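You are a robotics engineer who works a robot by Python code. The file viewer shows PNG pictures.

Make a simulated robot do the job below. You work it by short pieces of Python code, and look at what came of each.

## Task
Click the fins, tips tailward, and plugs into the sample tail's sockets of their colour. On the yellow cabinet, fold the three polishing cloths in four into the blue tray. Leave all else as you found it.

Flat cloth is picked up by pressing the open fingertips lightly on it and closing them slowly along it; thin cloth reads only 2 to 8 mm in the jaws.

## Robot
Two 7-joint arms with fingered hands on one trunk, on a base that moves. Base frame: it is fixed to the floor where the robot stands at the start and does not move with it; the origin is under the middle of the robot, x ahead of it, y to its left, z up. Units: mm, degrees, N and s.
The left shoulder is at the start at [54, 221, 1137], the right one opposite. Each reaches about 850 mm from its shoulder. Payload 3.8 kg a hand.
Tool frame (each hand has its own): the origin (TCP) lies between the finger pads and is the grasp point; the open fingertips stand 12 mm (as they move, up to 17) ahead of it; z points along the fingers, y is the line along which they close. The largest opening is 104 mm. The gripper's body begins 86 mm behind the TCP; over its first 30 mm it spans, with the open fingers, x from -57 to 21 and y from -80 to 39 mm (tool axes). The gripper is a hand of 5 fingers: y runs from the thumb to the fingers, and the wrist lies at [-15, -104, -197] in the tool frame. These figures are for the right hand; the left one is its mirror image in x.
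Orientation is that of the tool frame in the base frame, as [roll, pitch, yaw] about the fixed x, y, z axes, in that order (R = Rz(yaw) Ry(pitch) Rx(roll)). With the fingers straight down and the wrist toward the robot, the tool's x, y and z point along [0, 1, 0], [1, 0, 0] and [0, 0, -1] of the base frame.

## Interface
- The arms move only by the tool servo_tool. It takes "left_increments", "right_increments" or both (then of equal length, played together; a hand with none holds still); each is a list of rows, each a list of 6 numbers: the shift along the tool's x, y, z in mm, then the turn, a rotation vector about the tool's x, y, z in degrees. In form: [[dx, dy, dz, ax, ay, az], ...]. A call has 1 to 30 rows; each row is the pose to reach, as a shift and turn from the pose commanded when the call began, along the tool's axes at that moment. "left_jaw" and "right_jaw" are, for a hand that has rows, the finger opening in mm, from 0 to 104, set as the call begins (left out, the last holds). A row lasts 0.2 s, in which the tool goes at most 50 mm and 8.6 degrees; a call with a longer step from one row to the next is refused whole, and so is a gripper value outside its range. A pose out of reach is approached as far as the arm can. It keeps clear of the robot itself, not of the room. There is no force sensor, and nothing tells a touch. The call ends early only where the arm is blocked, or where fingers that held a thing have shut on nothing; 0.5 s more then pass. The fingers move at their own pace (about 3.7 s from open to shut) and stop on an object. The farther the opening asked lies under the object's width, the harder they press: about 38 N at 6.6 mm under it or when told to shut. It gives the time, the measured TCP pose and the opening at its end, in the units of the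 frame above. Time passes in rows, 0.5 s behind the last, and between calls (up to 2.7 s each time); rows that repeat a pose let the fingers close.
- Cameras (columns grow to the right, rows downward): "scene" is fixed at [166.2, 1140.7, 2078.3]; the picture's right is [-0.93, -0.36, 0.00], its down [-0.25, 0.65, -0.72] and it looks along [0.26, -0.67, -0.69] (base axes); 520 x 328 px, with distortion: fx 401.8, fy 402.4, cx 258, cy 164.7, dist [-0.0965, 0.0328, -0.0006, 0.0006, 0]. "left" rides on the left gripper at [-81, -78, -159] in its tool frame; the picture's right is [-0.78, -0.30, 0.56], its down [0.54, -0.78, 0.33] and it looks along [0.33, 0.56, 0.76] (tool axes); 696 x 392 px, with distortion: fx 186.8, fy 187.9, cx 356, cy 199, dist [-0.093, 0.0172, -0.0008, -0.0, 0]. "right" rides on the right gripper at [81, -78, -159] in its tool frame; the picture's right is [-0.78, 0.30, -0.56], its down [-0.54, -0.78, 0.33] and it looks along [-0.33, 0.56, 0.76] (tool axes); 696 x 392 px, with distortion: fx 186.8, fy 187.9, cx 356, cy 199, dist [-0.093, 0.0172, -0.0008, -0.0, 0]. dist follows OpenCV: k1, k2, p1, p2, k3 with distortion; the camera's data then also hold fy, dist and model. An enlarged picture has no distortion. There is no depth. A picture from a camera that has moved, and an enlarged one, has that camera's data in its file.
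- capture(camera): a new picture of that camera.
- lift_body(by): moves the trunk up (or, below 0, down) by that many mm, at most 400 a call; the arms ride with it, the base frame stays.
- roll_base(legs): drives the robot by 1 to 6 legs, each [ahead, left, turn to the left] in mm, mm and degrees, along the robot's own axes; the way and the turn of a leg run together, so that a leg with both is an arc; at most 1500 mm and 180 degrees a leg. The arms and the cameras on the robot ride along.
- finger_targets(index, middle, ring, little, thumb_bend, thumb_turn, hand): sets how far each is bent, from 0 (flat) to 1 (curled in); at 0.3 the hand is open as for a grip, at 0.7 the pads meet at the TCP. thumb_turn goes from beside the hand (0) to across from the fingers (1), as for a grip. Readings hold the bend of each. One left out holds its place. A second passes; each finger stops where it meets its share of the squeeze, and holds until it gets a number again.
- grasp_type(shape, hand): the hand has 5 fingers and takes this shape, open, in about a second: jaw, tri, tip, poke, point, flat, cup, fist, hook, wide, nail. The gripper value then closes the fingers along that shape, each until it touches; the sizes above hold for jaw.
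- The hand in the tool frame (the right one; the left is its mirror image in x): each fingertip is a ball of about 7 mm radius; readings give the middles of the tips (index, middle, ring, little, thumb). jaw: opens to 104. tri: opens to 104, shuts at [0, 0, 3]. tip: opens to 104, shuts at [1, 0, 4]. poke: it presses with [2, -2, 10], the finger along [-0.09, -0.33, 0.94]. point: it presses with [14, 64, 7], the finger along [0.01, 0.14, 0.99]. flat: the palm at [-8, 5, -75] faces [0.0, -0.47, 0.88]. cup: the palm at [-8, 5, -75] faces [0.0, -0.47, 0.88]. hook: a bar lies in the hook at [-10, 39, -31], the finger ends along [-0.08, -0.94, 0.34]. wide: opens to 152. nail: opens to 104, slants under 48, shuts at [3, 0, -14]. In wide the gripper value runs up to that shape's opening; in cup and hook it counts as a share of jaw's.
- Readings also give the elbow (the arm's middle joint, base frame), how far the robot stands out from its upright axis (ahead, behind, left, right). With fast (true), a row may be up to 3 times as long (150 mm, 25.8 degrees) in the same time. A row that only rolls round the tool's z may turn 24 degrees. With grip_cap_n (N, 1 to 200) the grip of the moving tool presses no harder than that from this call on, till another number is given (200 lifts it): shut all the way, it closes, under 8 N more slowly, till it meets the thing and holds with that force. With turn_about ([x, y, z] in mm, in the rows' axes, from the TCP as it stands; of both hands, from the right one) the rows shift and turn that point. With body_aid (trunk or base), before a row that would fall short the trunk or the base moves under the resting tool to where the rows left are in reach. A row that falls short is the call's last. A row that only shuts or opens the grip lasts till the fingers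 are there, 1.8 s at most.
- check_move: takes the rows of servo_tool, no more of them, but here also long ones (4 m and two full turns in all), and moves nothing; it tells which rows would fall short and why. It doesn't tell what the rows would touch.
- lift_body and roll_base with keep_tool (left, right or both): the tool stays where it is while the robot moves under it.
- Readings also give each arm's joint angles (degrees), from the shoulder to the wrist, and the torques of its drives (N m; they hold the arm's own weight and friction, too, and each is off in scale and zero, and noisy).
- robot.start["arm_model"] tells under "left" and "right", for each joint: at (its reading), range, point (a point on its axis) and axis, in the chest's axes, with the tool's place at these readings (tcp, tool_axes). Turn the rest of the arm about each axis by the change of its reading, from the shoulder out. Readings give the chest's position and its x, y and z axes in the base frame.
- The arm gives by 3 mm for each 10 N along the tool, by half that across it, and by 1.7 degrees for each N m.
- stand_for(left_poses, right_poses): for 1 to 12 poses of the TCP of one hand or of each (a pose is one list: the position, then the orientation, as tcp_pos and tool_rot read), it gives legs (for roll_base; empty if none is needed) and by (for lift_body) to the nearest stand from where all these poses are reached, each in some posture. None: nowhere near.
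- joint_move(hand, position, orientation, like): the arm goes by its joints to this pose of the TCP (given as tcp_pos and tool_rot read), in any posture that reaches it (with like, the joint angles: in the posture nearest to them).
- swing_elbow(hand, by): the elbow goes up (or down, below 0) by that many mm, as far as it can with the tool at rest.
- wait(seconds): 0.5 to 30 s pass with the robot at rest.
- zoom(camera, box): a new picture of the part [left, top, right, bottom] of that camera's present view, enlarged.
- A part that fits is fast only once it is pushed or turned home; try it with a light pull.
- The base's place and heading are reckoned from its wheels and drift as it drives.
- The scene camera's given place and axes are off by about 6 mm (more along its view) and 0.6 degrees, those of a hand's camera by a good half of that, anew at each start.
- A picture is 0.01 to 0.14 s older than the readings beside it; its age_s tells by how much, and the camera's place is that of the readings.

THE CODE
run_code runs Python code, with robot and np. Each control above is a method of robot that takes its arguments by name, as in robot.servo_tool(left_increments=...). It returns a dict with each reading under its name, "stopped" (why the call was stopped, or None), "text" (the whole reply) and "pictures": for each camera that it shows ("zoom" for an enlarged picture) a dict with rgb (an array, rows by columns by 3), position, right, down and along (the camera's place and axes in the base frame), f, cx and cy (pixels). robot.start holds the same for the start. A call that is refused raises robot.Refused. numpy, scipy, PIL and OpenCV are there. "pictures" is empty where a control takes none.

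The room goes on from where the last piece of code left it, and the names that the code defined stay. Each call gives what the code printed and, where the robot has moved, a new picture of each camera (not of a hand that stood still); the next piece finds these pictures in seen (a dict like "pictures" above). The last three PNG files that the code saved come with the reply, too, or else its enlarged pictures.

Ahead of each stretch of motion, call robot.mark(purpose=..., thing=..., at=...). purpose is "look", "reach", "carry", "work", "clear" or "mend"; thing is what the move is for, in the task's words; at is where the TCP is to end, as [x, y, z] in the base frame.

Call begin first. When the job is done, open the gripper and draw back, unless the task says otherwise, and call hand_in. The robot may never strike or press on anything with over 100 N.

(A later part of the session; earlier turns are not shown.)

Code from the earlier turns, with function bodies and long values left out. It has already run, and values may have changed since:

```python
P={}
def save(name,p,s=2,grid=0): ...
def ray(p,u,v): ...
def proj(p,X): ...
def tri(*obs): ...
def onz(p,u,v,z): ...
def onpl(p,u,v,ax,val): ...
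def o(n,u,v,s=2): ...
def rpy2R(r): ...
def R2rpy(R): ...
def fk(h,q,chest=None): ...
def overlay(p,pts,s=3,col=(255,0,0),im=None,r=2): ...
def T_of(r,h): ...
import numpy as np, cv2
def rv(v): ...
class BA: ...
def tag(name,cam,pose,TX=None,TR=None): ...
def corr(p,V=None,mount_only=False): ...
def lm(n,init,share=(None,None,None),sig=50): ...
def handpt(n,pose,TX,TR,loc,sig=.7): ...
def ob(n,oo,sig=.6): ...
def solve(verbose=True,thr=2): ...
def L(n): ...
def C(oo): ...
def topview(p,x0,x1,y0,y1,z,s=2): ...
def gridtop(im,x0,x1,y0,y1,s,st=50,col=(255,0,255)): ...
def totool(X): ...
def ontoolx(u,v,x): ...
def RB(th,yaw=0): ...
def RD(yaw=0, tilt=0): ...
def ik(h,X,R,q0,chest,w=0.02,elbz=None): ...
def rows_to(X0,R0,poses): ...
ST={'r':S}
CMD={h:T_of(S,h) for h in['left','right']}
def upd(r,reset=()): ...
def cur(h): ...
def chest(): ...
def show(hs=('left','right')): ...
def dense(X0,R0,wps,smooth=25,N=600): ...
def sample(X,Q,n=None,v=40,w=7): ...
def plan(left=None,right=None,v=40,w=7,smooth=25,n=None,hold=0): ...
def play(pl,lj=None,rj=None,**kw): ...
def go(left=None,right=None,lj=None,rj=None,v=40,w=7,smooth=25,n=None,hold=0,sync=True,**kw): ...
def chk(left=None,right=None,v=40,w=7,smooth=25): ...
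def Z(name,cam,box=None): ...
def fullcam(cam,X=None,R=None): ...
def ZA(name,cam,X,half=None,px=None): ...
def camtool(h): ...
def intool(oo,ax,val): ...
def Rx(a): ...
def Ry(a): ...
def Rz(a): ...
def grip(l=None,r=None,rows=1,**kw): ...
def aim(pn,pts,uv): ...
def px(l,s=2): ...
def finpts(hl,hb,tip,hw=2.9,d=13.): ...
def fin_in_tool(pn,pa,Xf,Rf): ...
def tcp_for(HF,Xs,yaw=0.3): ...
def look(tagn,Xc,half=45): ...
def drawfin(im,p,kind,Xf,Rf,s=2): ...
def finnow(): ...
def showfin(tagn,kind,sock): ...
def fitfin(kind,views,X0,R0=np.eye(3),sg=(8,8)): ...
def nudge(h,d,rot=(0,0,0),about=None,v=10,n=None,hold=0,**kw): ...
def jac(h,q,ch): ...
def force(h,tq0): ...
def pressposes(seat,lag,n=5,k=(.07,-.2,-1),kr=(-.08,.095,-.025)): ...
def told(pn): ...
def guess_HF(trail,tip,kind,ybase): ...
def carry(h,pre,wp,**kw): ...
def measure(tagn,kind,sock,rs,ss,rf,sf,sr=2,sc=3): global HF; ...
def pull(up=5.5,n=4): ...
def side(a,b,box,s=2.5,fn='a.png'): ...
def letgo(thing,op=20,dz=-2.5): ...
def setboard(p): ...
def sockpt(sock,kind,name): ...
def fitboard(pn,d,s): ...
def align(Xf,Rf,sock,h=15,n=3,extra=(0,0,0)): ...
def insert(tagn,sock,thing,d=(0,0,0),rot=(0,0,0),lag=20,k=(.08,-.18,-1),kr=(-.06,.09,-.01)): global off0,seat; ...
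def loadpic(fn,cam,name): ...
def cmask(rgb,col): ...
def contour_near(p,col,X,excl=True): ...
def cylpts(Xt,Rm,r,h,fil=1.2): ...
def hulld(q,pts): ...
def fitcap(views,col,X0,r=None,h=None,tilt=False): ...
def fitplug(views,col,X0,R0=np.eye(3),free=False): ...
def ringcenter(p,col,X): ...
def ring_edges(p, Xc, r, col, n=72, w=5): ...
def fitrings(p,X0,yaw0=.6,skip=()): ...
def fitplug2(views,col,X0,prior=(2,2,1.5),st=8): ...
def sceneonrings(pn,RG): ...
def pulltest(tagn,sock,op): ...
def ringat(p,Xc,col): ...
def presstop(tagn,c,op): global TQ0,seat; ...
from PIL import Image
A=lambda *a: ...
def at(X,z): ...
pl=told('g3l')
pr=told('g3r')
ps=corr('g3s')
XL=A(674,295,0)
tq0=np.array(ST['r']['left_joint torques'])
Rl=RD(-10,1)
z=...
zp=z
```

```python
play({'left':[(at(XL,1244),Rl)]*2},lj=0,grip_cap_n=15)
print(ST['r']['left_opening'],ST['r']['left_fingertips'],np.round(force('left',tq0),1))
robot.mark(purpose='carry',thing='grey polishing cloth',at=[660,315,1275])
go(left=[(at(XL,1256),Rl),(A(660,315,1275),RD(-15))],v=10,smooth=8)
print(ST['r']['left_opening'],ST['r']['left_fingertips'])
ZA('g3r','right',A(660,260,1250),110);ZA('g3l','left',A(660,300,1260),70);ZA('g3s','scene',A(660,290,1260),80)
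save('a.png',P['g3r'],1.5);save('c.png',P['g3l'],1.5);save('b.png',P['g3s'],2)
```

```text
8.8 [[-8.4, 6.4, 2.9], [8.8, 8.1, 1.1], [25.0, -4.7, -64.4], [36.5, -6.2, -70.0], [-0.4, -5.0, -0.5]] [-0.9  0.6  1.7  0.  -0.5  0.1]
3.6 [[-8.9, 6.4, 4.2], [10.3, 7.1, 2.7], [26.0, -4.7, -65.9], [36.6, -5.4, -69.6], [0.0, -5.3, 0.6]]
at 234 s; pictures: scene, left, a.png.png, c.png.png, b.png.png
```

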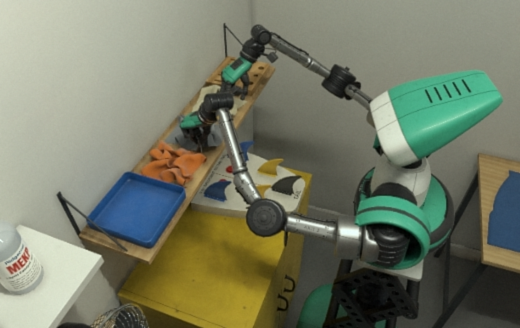

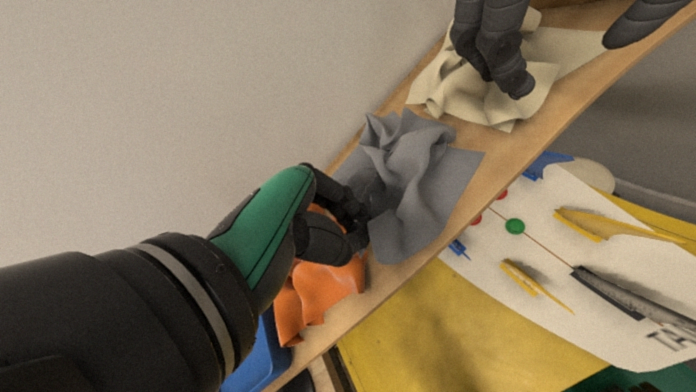

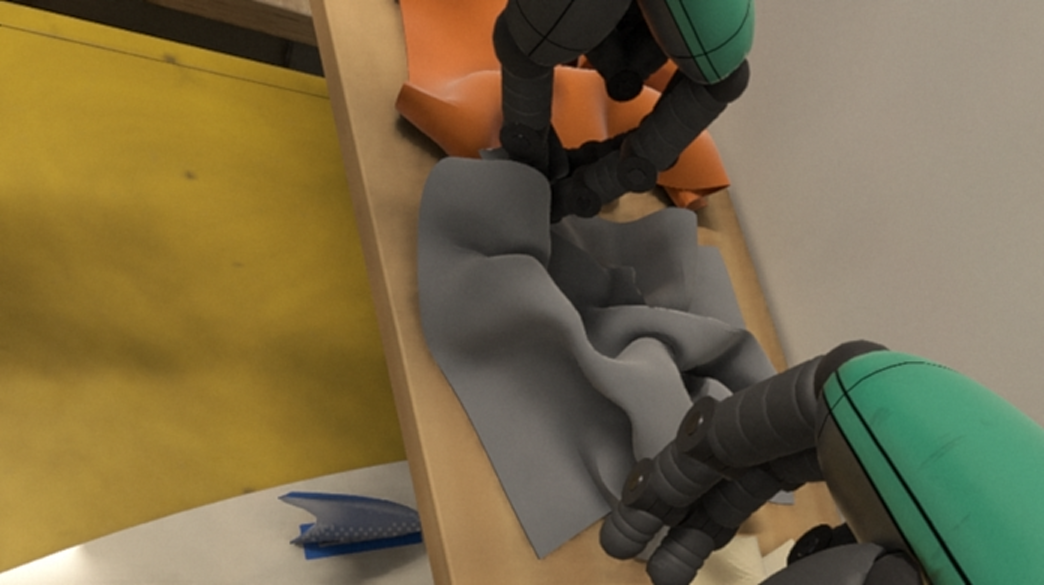

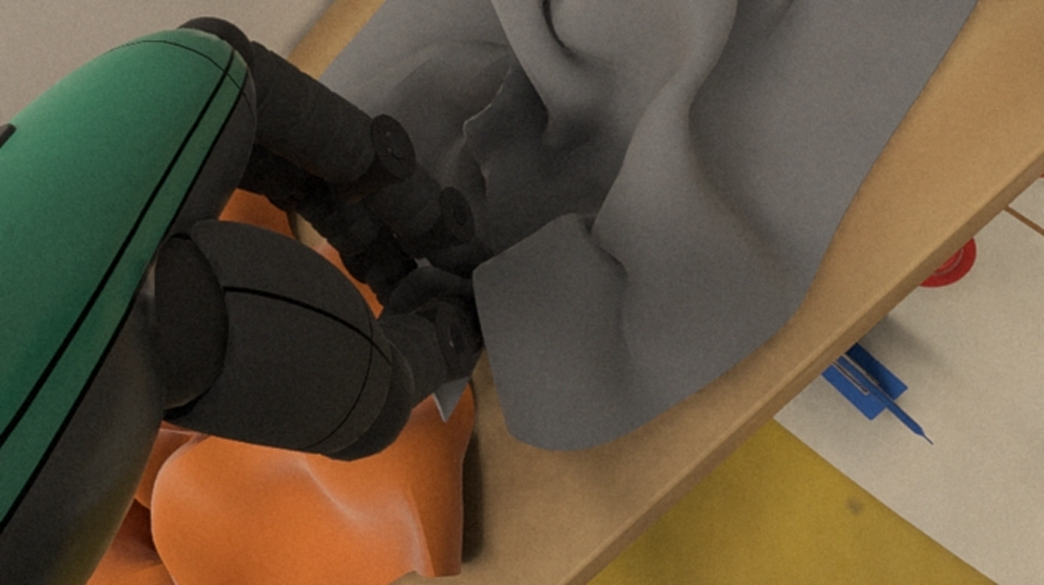

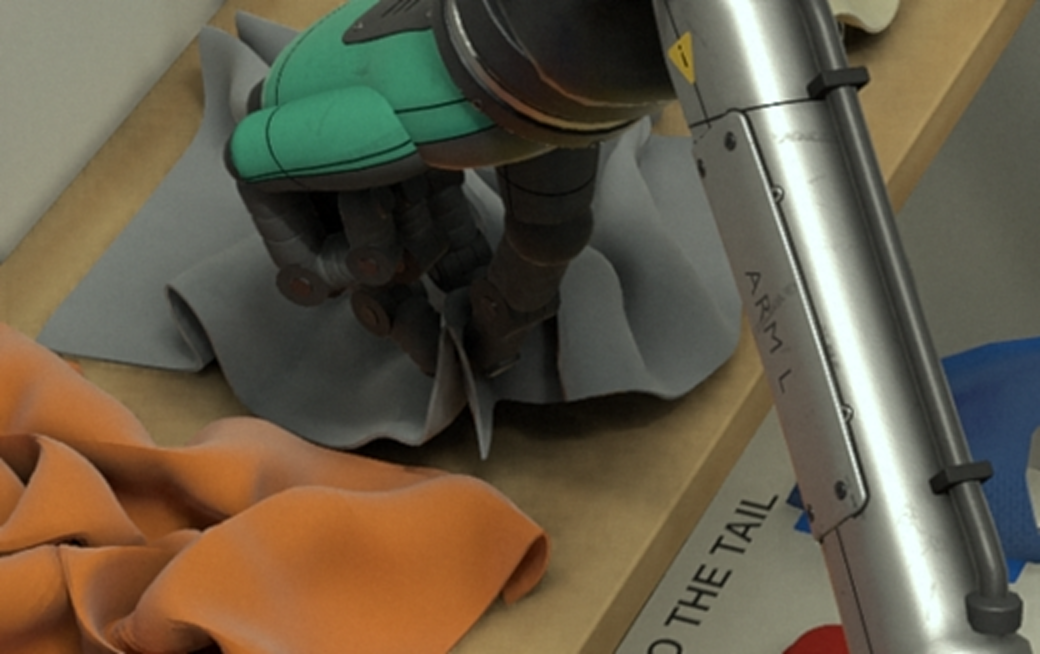

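```python
robot.mark(purpose='reach',thing='grey polishing cloth, right corner',at=[688,195,1246])
go(left=[(A(655,372,1295),RD(-25))],right=[(A(675,175,1295),RD(15))],rj=50,v=20)
show(['left','right'])
ZA('g4r','right',A(670,200,1240),80);ZA('g4l','left',A(670,220,1240),110)
save('a.png',P['g4r'],1.5);save('b.png',P['g4l'],1.5)
```

```text
t 236.2 stopped None base [49.5, 291.1, -0.1] chest [26.3, 292.0, 1295.9] [0.9997, 0.0008, -0.0233]
left [654.8, 371.6, 1295.2] [-179.7, 0.0, 65.0] open 3.6 tri q [87.5, 17.6, -44.6, 68.7, 56.9, -93.1, 12.5] elb [351.1, 582.0, 1296.9] 
   cmd-meas [ 0.2  0.4 -0.2] [-0.1 -0.3  0. ] tq [17.19, -0.38, 4.84, 2.18, -0.27, 0.64, 0.08]
right [675.3, 174.4, 1295.0] [-179.7, 0.0, 104.7] open 47.6 tri q [99.3, 26.0, -66.7, 65.8, 70.5, -83.6, 22.6] elb [336.1, -33.0, 1344.9] 
   cmd-meas [-0.3  0.6  0. ] [ 0.1 -0.3  0.3] tq [23.11, 0.44, 6.76, 1.56, -0.17, 0.74, 0.05]
at 236 s; pictures: scene, right, left, a.png.png, b.png.png
```

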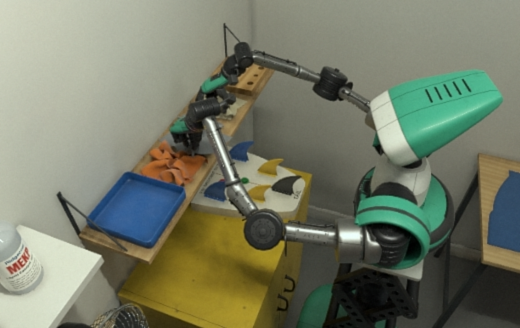

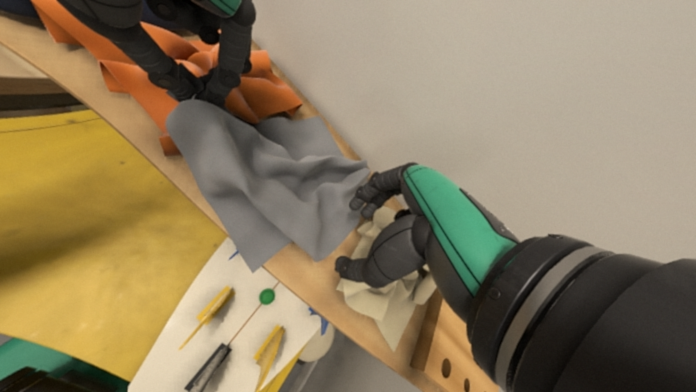

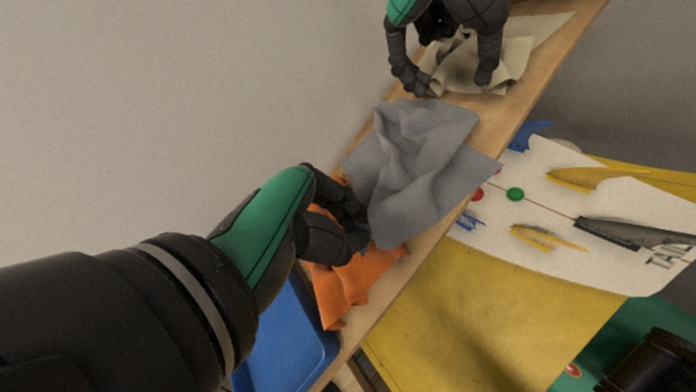

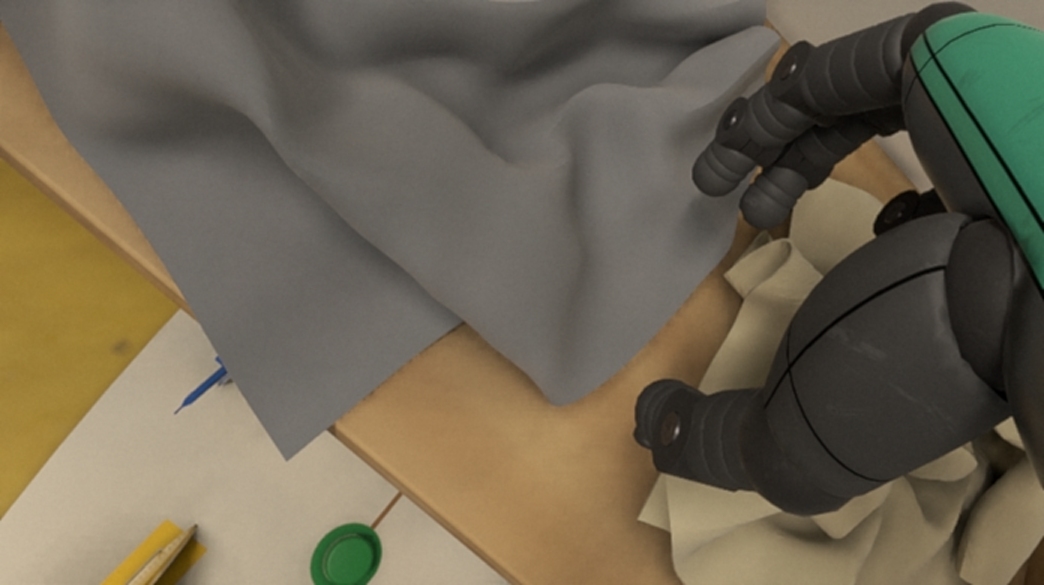

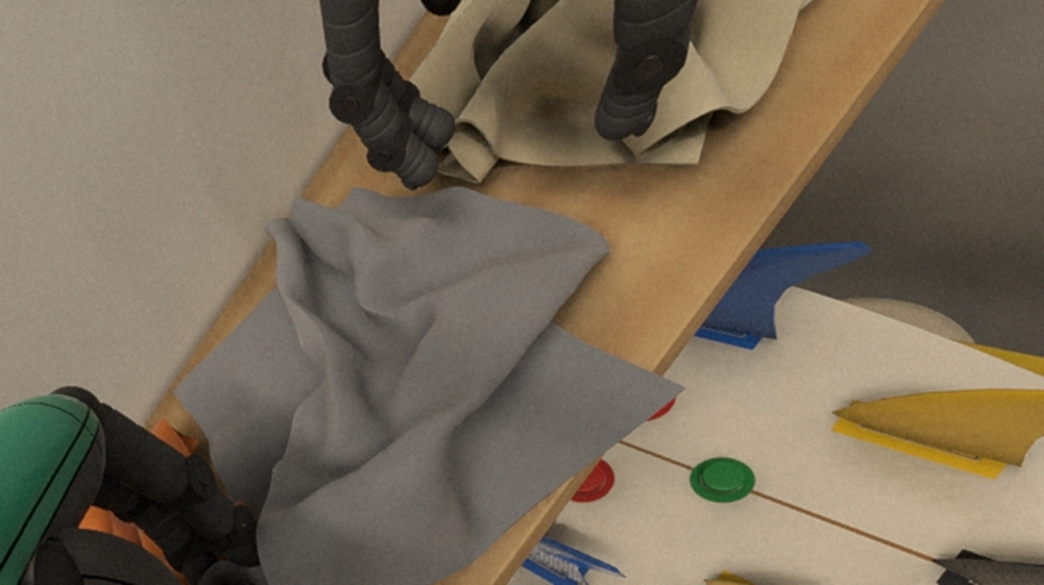

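```python
pl=told('g4l');pr=told('g4r')
print(tri((pr,*px((287,460),1.5)),(pl,*px((684,387),1.5))))
for uv in [(287,460),(335,428),(462,325),(190,305),(70,135),(560,405)]: print('R',onz(pr,*px(uv,1.5),1234).round(1))
for uv in [(684,387),(555,323),(620,440),(530,515),(605,250)]: print('L',onz(pl,*px(uv,1.5),1234).round(1))
for uv in [(335,428),(510,580),(0,155)]: print('edge R',onz(pr,*px(uv,1.5),1233).round(1))
im=topview(pr,560,780,140,400,1234,3);Image.fromarray(gridtop(im,560,780,140,400,3,20)).save('a.png')
```

```text
(array([ 596.4,  216.1, 1219.8]), [0.2, 0.2])
R [ 595.7  217.3 1234. ]
R [ 607.   214.2 1234. ]
R [ 645.9  208.1 1234. ]
R [ 607.4  259.2 1234. ]
R [ 618.2  306.4 1234. ]
R [ 647.7  171.  1234. ]
L [ 593.5  223.1 1234. ]
L [ 644.8  213.4 1234. ]
L [ 599.5  248.5 1234. ]
L [ 608.4  287.1 1234. ]
L [ 646.1  178.6 1234. ]
edge R [ 607.2  214.1 1233. ]
edge R [ 606.1  153.1 1233. ]
edge R [ 606.2  310.7 1233. ]
at 236 s; pictures: a.png
```

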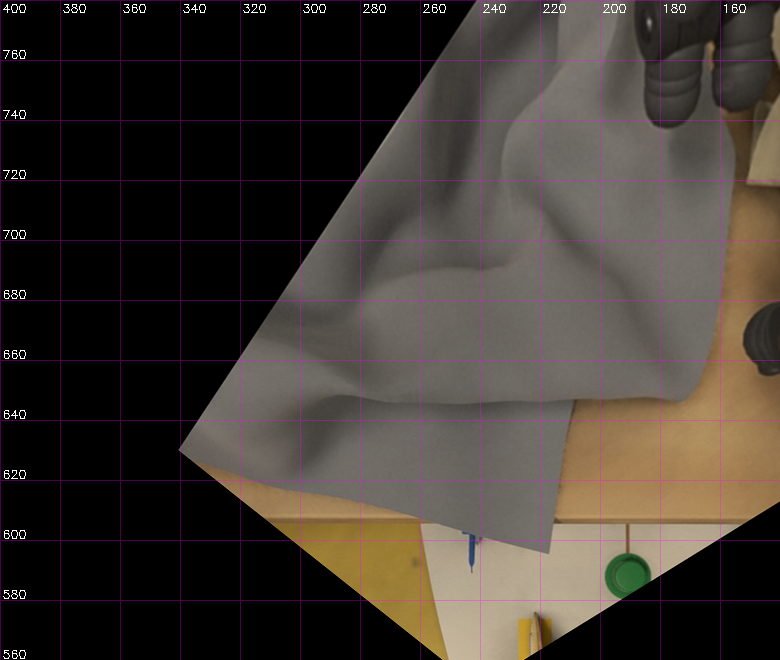

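```python
robot.mark(purpose='reach',thing='grey polishing cloth, right corner',at=[626,249,1245])
Rr=RD(62,1);XR=A(626,249,0)
go(left=[(A(652,366,1282),RD(-14))],right=[(A(640,225,1285),RD(45,1)),(at(XR,1272),Rr),(at(XR,1254),Rr)],rj=44,v=18,smooth=12)
show(['left','right'])
tq0=np.array(ST['r']['right_joint torques'])
ZA('g4r','right',at(XR,1236),60);ZA('g4l','left',at(XR,1236),60)
save('a.png',P['g4r'],1.5);save('b.png',P['g4l'],1.5)
```

```text
t 238.7 stopped None base [49.5, 291.1, -0.1] chest [26.3, 291.6, 1294.1] [0.9997, 0.0009, -0.0239]
left [652.3, 365.9, 1282.1] [179.9, -0.2, 76.0] open 3.6 tri q [86.2, 17.6, -46.8, 73.4, 50.6, -94.9, 25.5] elb [351.0, 581.0, 1288.1] 
   cmd-meas [-0.3  0.1 -0.1] [-0.2  0.1  0. ] tq [16.94, 0.45, 5.5, 2.57, -0.42, 0.67, -0.01]
right [625.6, 249.0, 1254.0] [178.8, 0.5, 151.9] open 43.4 tri q [90.9, 23.8, -60.1, 67.8, 90.0, -81.0, -19.2] elb [344.2, -24.1, 1306.0] 
   cmd-meas [0.4 0.  0. ] [0.1 0.5 0.1] tq [22.24, 0.68, 7.16, 2.09, 0.34, 0.75, 0.08]
at 239 s; pictures: scene, right, left, a.png.png, b.png.png
```

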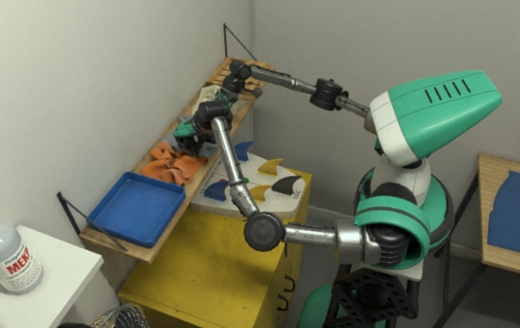

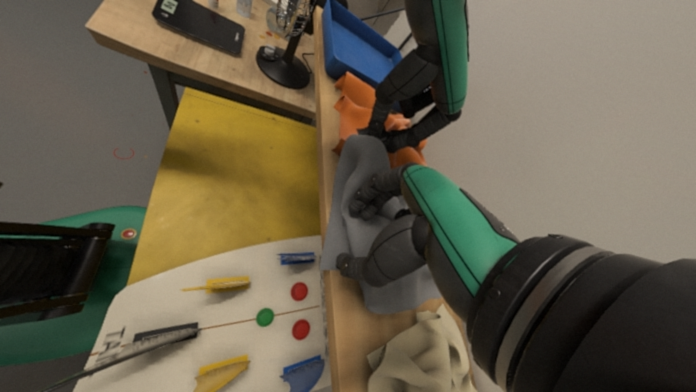

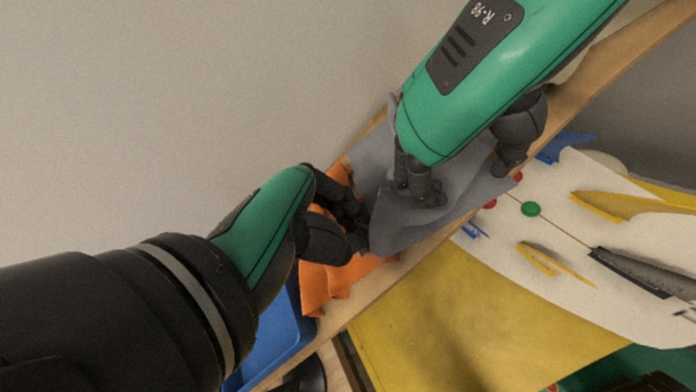

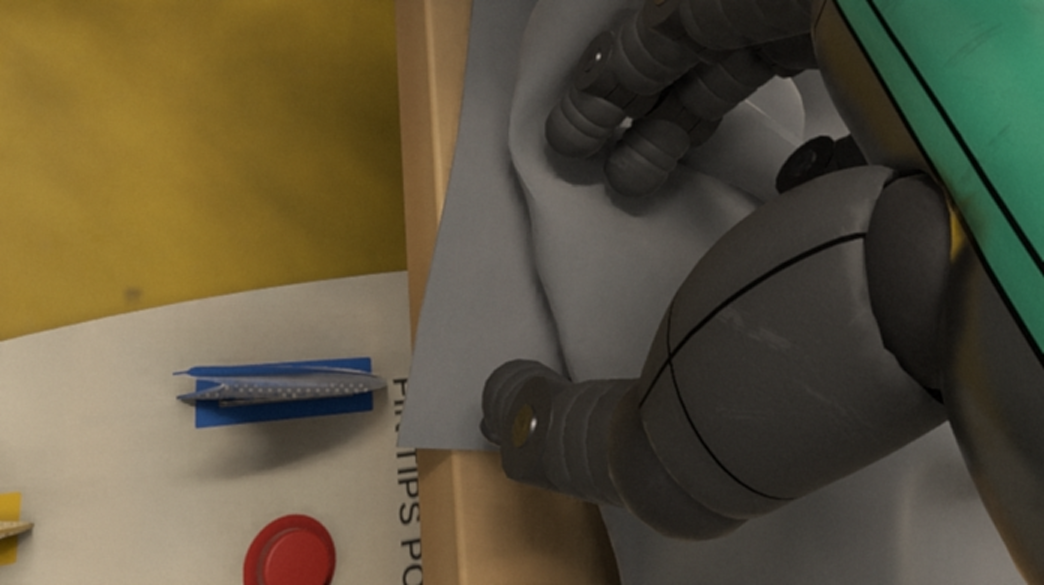

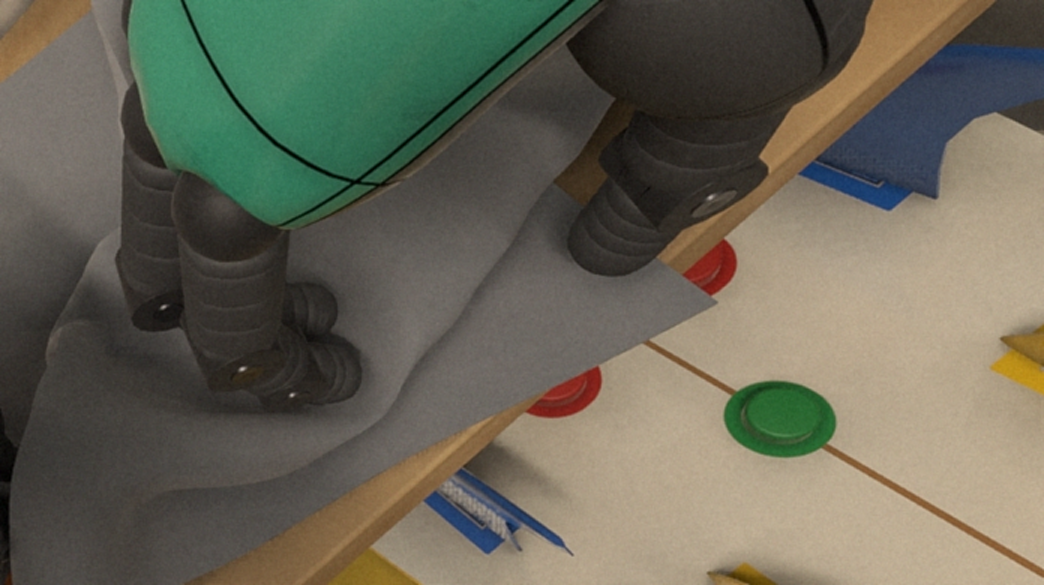

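```python
robot.mark(purpose='mend',thing='grey polishing cloth, right corner',at=[618,245,1275])
go(left=[(A(660,366,1290),RD(-14)),(A(695,360,1300),RD(-14))],right=[(at(XR,1280),Rr),(A(616,244,1284),RD(66,1))],v=14,smooth=12)
show(['left','right'])
ZA('g4r','right',at(XR,1236),80);ZA('g4l','left',at(XR,1236),80)
save('a.png',P['g4r'],1.5);save('b.png',P['g4l'],1.5)
im=topview(told('g4r'),570,720,170,340,1234,4);Image.fromarray(gridtop(im,570,720,170,340,4,20)).save('c.png')
```

```text
t 240.1 stopped None base [49.5, 291.1, 0.0] chest [26.3, 291.6, 1294.0] [0.9997, 0.0009, -0.024]
left [694.7, 360.1, 1299.5] [180.0, -0.1, 75.9] open 3.6 tri q [93.1, 9.9, -47.4, 53.9, 49.7, -89.6, 17.8] elb [357.1, 542.2, 1322.0] 
   cmd-meas [ 0.3 -0.1  0.5] [-0.1  0.   0.1] tq [17.68, 1.11, 4.53, 3.28, -0.42, 0.66, 0.08]
right [615.9, 244.5, 1284.4] [178.7, -0.3, 156.1] open 43.4 tri q [93.5, 22.6, -57.8, 64.5, 93.0, -85.7, -23.3] elb [345.1, -18.0, 1318.9] 
   cmd-meas [ 0.1 -0.5 -0.4] [-0.4 -0.2 -0.1] tq [22.32, 0.53, 6.82, 1.84, 0.49, 0.62, -0.01]
at 240 s; pictures: scene, right, left, a.png.png, b.png.png, c.png
```

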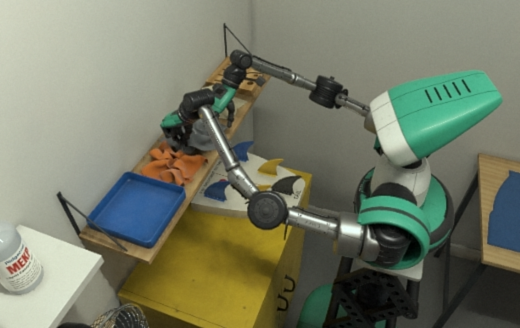

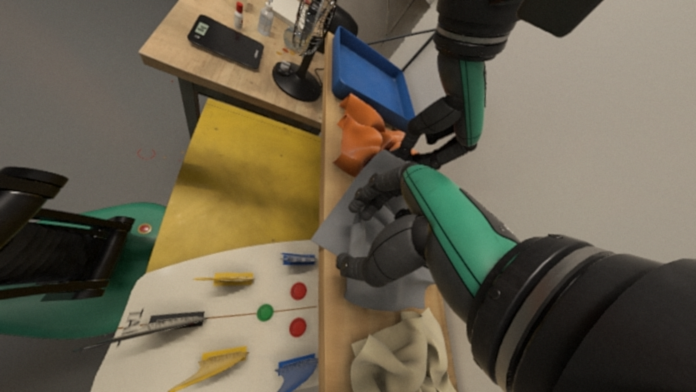

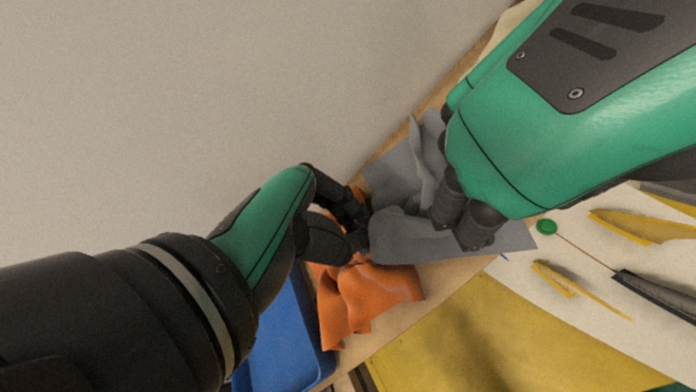

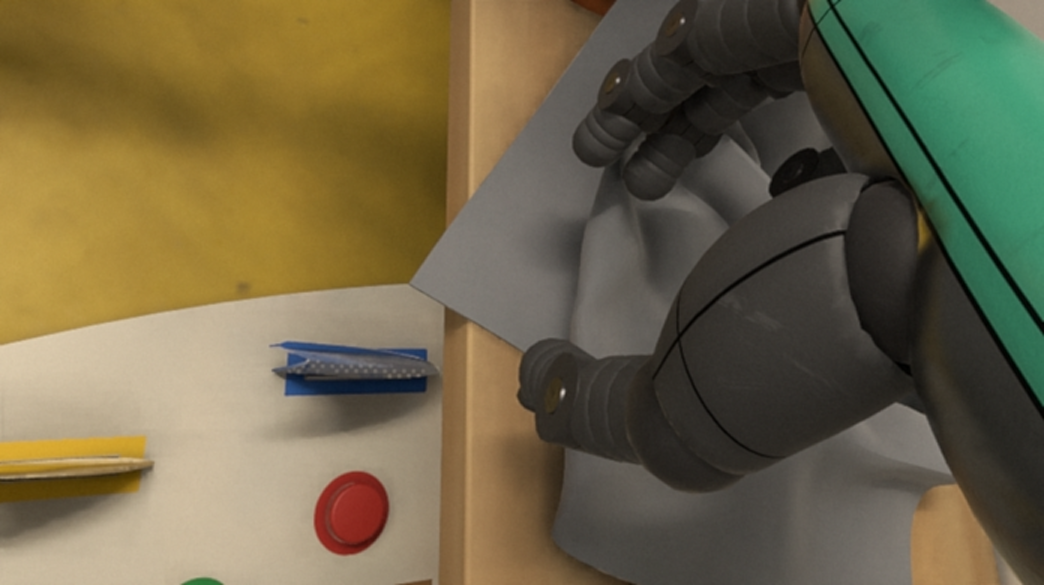

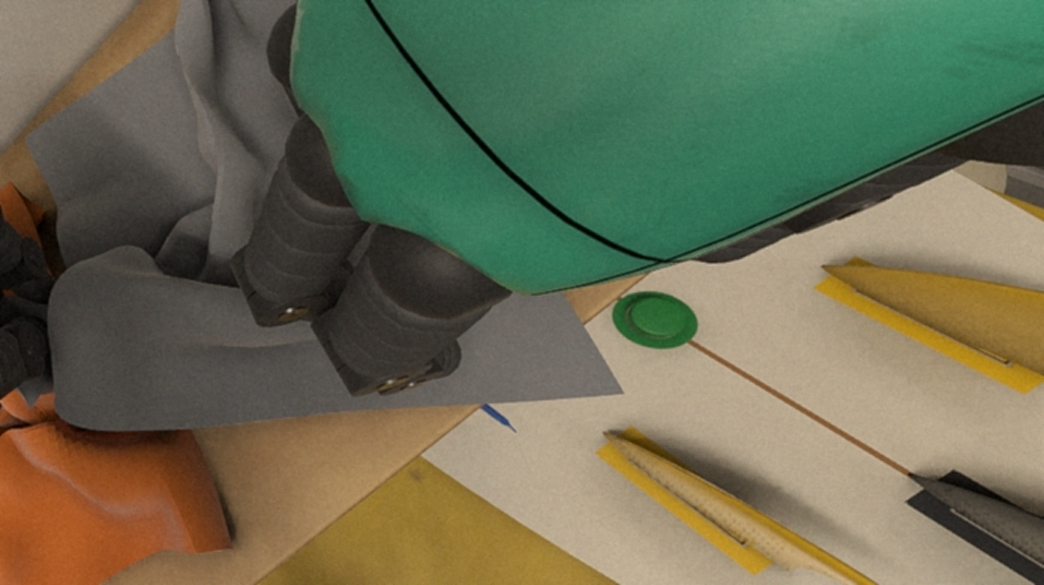

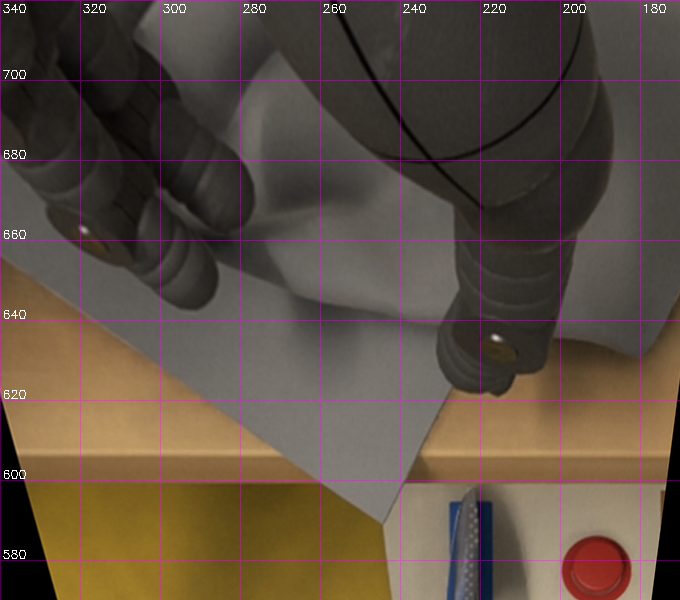

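```python
Rr=RD(58,1);XR=A(626,271,0)
robot.mark(purpose='reach',thing='grey polishing cloth, right corner',at=[626,271,1245])
go(right=[(A(622,270,1275),Rr),(at(XR,1251),Rr)],v=14,smooth=10)
tq0=np.array(ST['r']['right_joint torques'])
for z in [1246,1243.5,1242,1240.5]:
    play({'right':[(at(XR,z),Rr)]})
    f=force('right',tq0);print(z,cur('right')[0].round(1),np.round(f,1))
    if np.ravel(f)[2]>4.5: break
zp=z
ZA('g4r','right',at(XR,1236),60);ZA('g4l','left',at(XR,1236),60)
save('a.png',P['g4r'],1.5);save('b.png',P['g4l'],1.5)
```

```text
1246 [ 625.9  270.4 1246.4] [ 0.5  0.2  2.6 -0.1 -0.   0.1]
1243.5 [ 626.3  271.  1245.9] [ 0.6  0.1  6.  -0.1  0.   0. ]
at 243 s; pictures: scene, right, a.png.png, b.png.png
```

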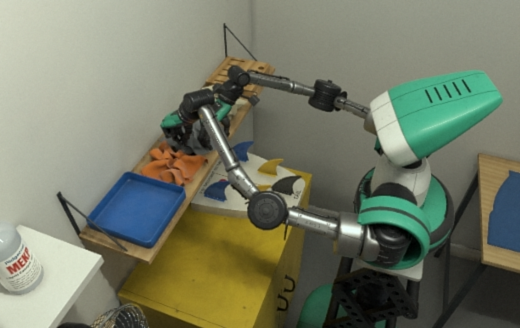

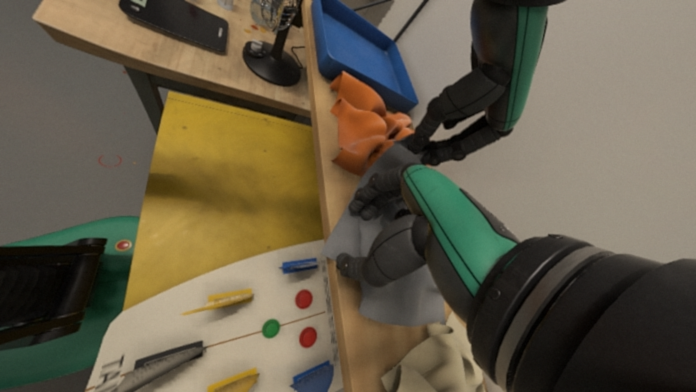

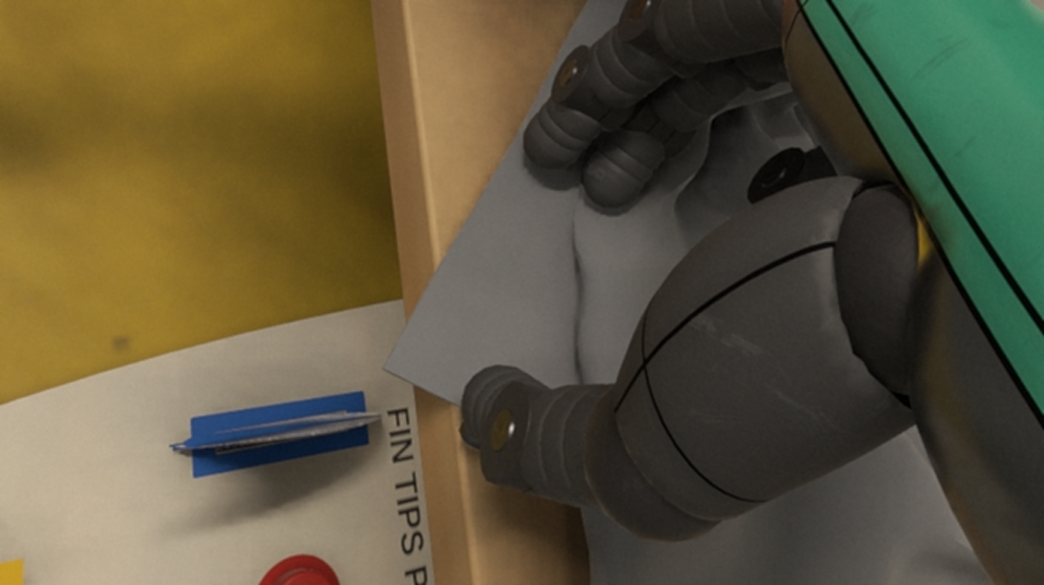

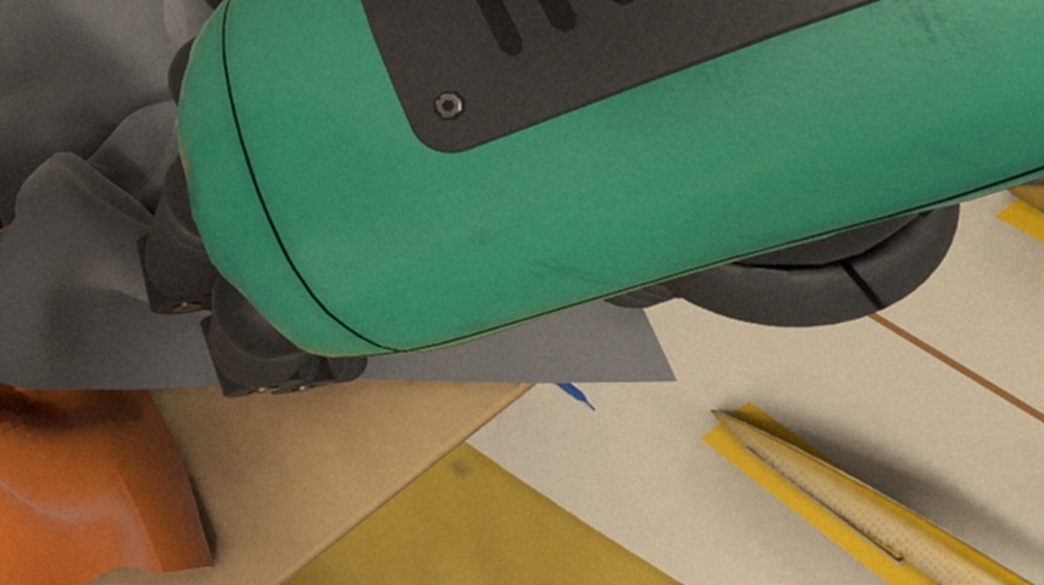

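```python
XLc,RLc=CMD['left']
d=A(-9,-13,-4)
play({'right':[(at(XR,zp),Rr)]*4,'left':[(XLc+d*k/4,RLc) for k in range(1,5)]},rj=16,grip_cap_n=15)
print(ST['r']['right_opening'],ST['r']['left_opening'])
play({'right':[(at(XR,zp+0.5),Rr)]*2},rj=0,grip_cap_n=15)
print(ST['r']['right_opening'],ST['r']['right_fingertips'],np.round(force('right',tq0),1))
ZA('g4r','right',at(XR,1236),60)
save('a.png',P['g4r'],1.5)
```

```text
16.0 3.6
8.8 [[8.2, 9.3, 2.6], [-8.7, 9.6, 2.0], [-25.2, -6.0, -64.5], [-36.9, -4.6, -70.3], [1.3, -7.6, 1.3]] [-0.7  0.2  4.3 -0.  -0.2 -0.1]
at 245 s; pictures: scene, right, left, a.png.png
```

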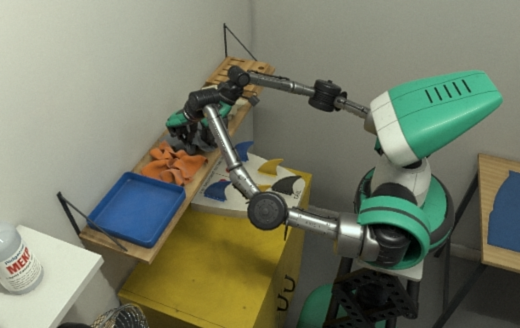

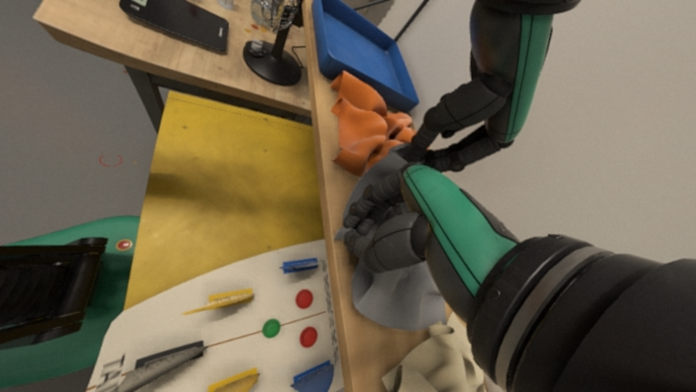

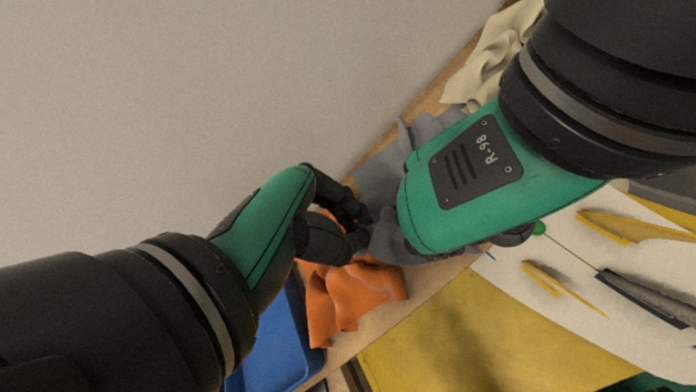

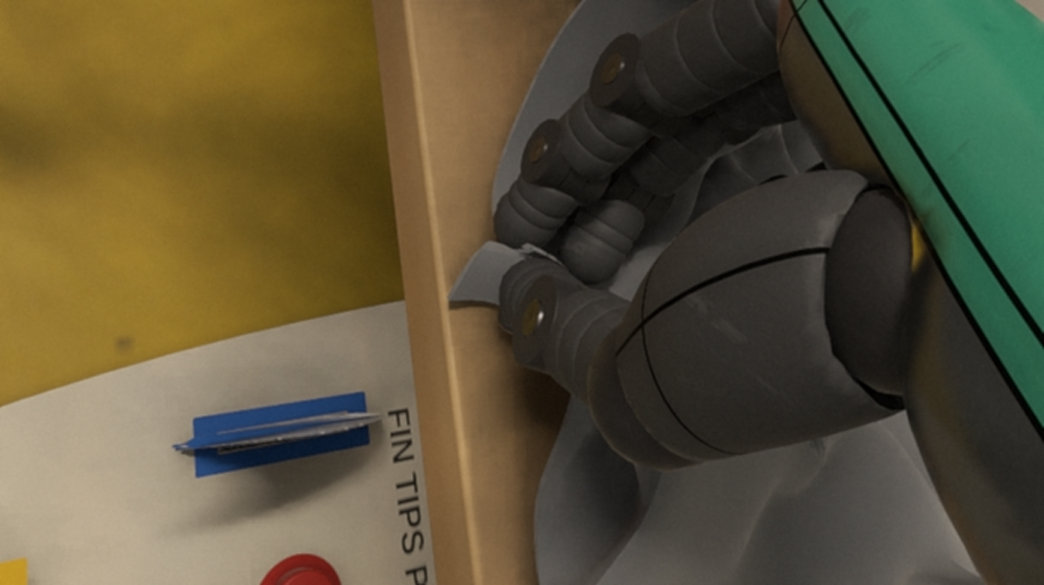

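```python
robot.mark(purpose='carry',thing='grey polishing cloth',at=[622,262,1275])
play({'right':[(at(XR,zp+1),Rr),(at(XR,zp+2),Rr),(at(XR,1252),Rr),(A(624,268,1262),Rr),(A(622,262,1275),Rr)]})
print(ST['r']['right_opening'],ST['r']['right_fingertips'])
ZA('g4r','right',A(622,262,1265),60);ZA('g4l','left',A(630,280,1265),70)
save('a.png',P['g4r'],1.5);save('b.png',P['g4l'],1.5)
```

```text
5.1 [[8.5, 8.7, 3.9], [-9.2, 8.2, 3.3], [-24.8, -6.1, -65.3], [-36.9, -4.6, -70.3], [1.0, -7.2, 1.9]]
at 247 s; pictures: scene, right, a.png.png, b.png.png
```

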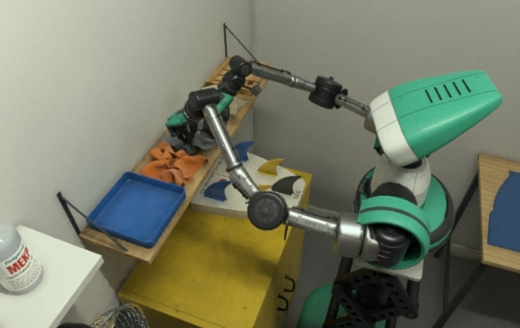

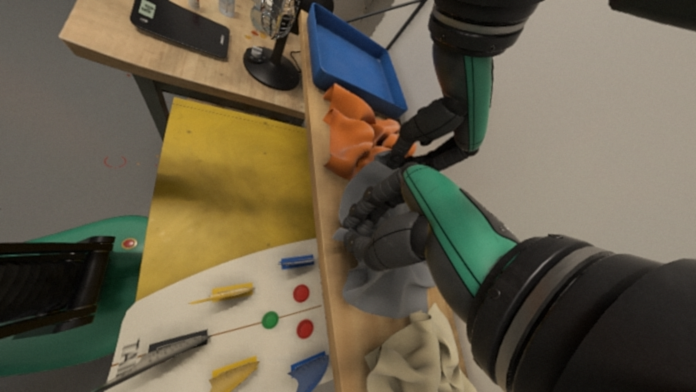

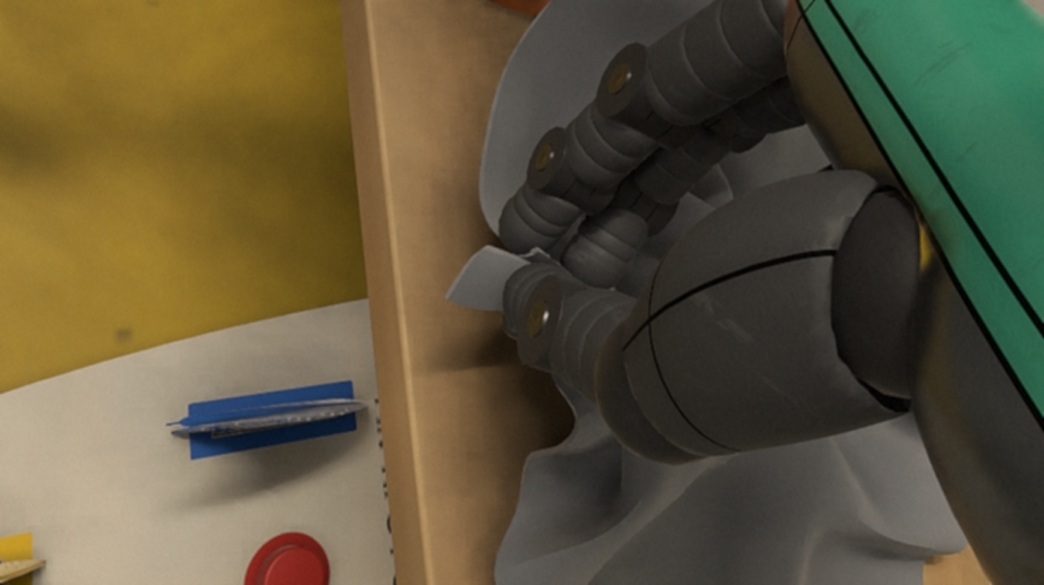

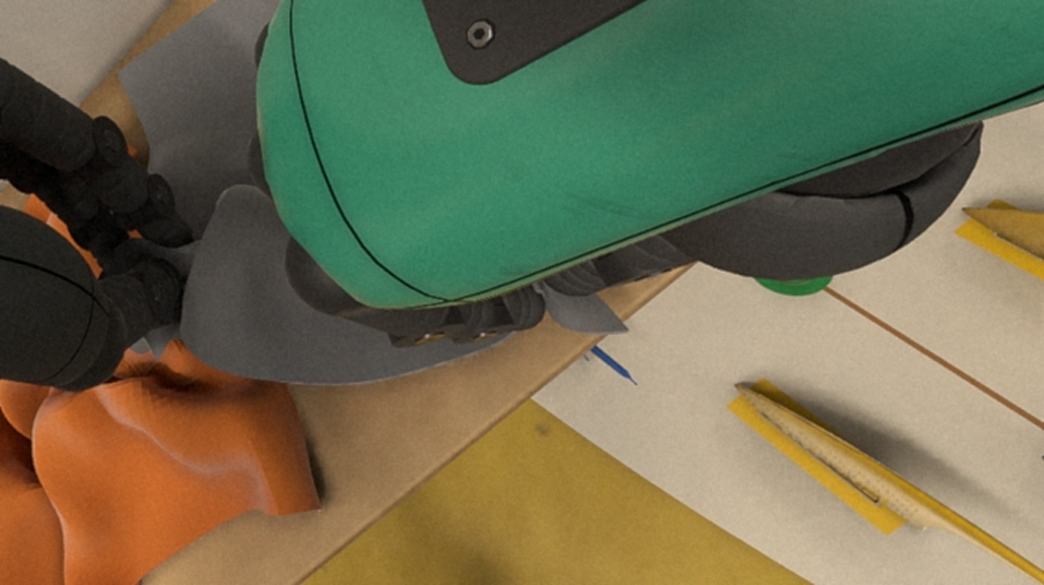

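```python
robot.mark(purpose='carry',thing='grey polishing cloth',at=[530,265,1380])
Lw=[(A(660,345,1345),RD(-14,3)),(A(620,345,1385),RD(-14,8)),(A(530,345,1380),RD(-14,8))]
Rw=[(A(635,205,1335),RD(45,3)),(A(620,185,1385),RD(35,8)),(A(530,185,1380),RD(30,8))]
chk(left=Lw,right=Rw)
go(left=Lw,right=Rw,v=22,hold=1)
show(['left','right'])
ZA('h1s','scene',A(540,265,1270),220)
ZA('h1l','left',A(530,265,1280),170);ZA('h1r','right',A(530,265,1280),170)
save('a.png',P['h1s'],2);save('b.png',P['h1l'],1.5);save('c.png',P['h1r'],1.5)
```

```text
8 rows: every row is in reach
t 250.2 stopped None base [49.5, 291.1, -0.1] chest [26.0, 291.6, 1295.5] [0.9997, 0.0009, -0.0231]
left [529.9, 344.9, 1378.8] [171.9, -0.1, 76.0] open 3.6 tri q [96.2, 26.3, -48.9, 99.1, 62.3, -104.4, 44.7] elb [335.1, 622.8, 1336.9] 
   cmd-meas [0.1 0.1 1.2] [-0.1  0.1  0. ] tq [14.12, -0.39, 6.02, -0.45, -0.94, 0.47, 0.08]
right [529.8, 184.7, 1380.1] [172.0, -0.2, 120.0] open 4.8 tri q [101.9, 43.1, -56.8, 99.2, 83.9, -88.4, 26.7] elb [289.0, -111.0, 1352.9] 
   cmd-meas [ 0.2  0.3 -0.1] [-0.2 -0.1  0. ] tq [17.87, -0.55, 7.06, -0.74, -0.18, 0.72, 0.01]
at 250 s; pictures: scene, right, left, a.png.png, b.png.png, c.png.png
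```

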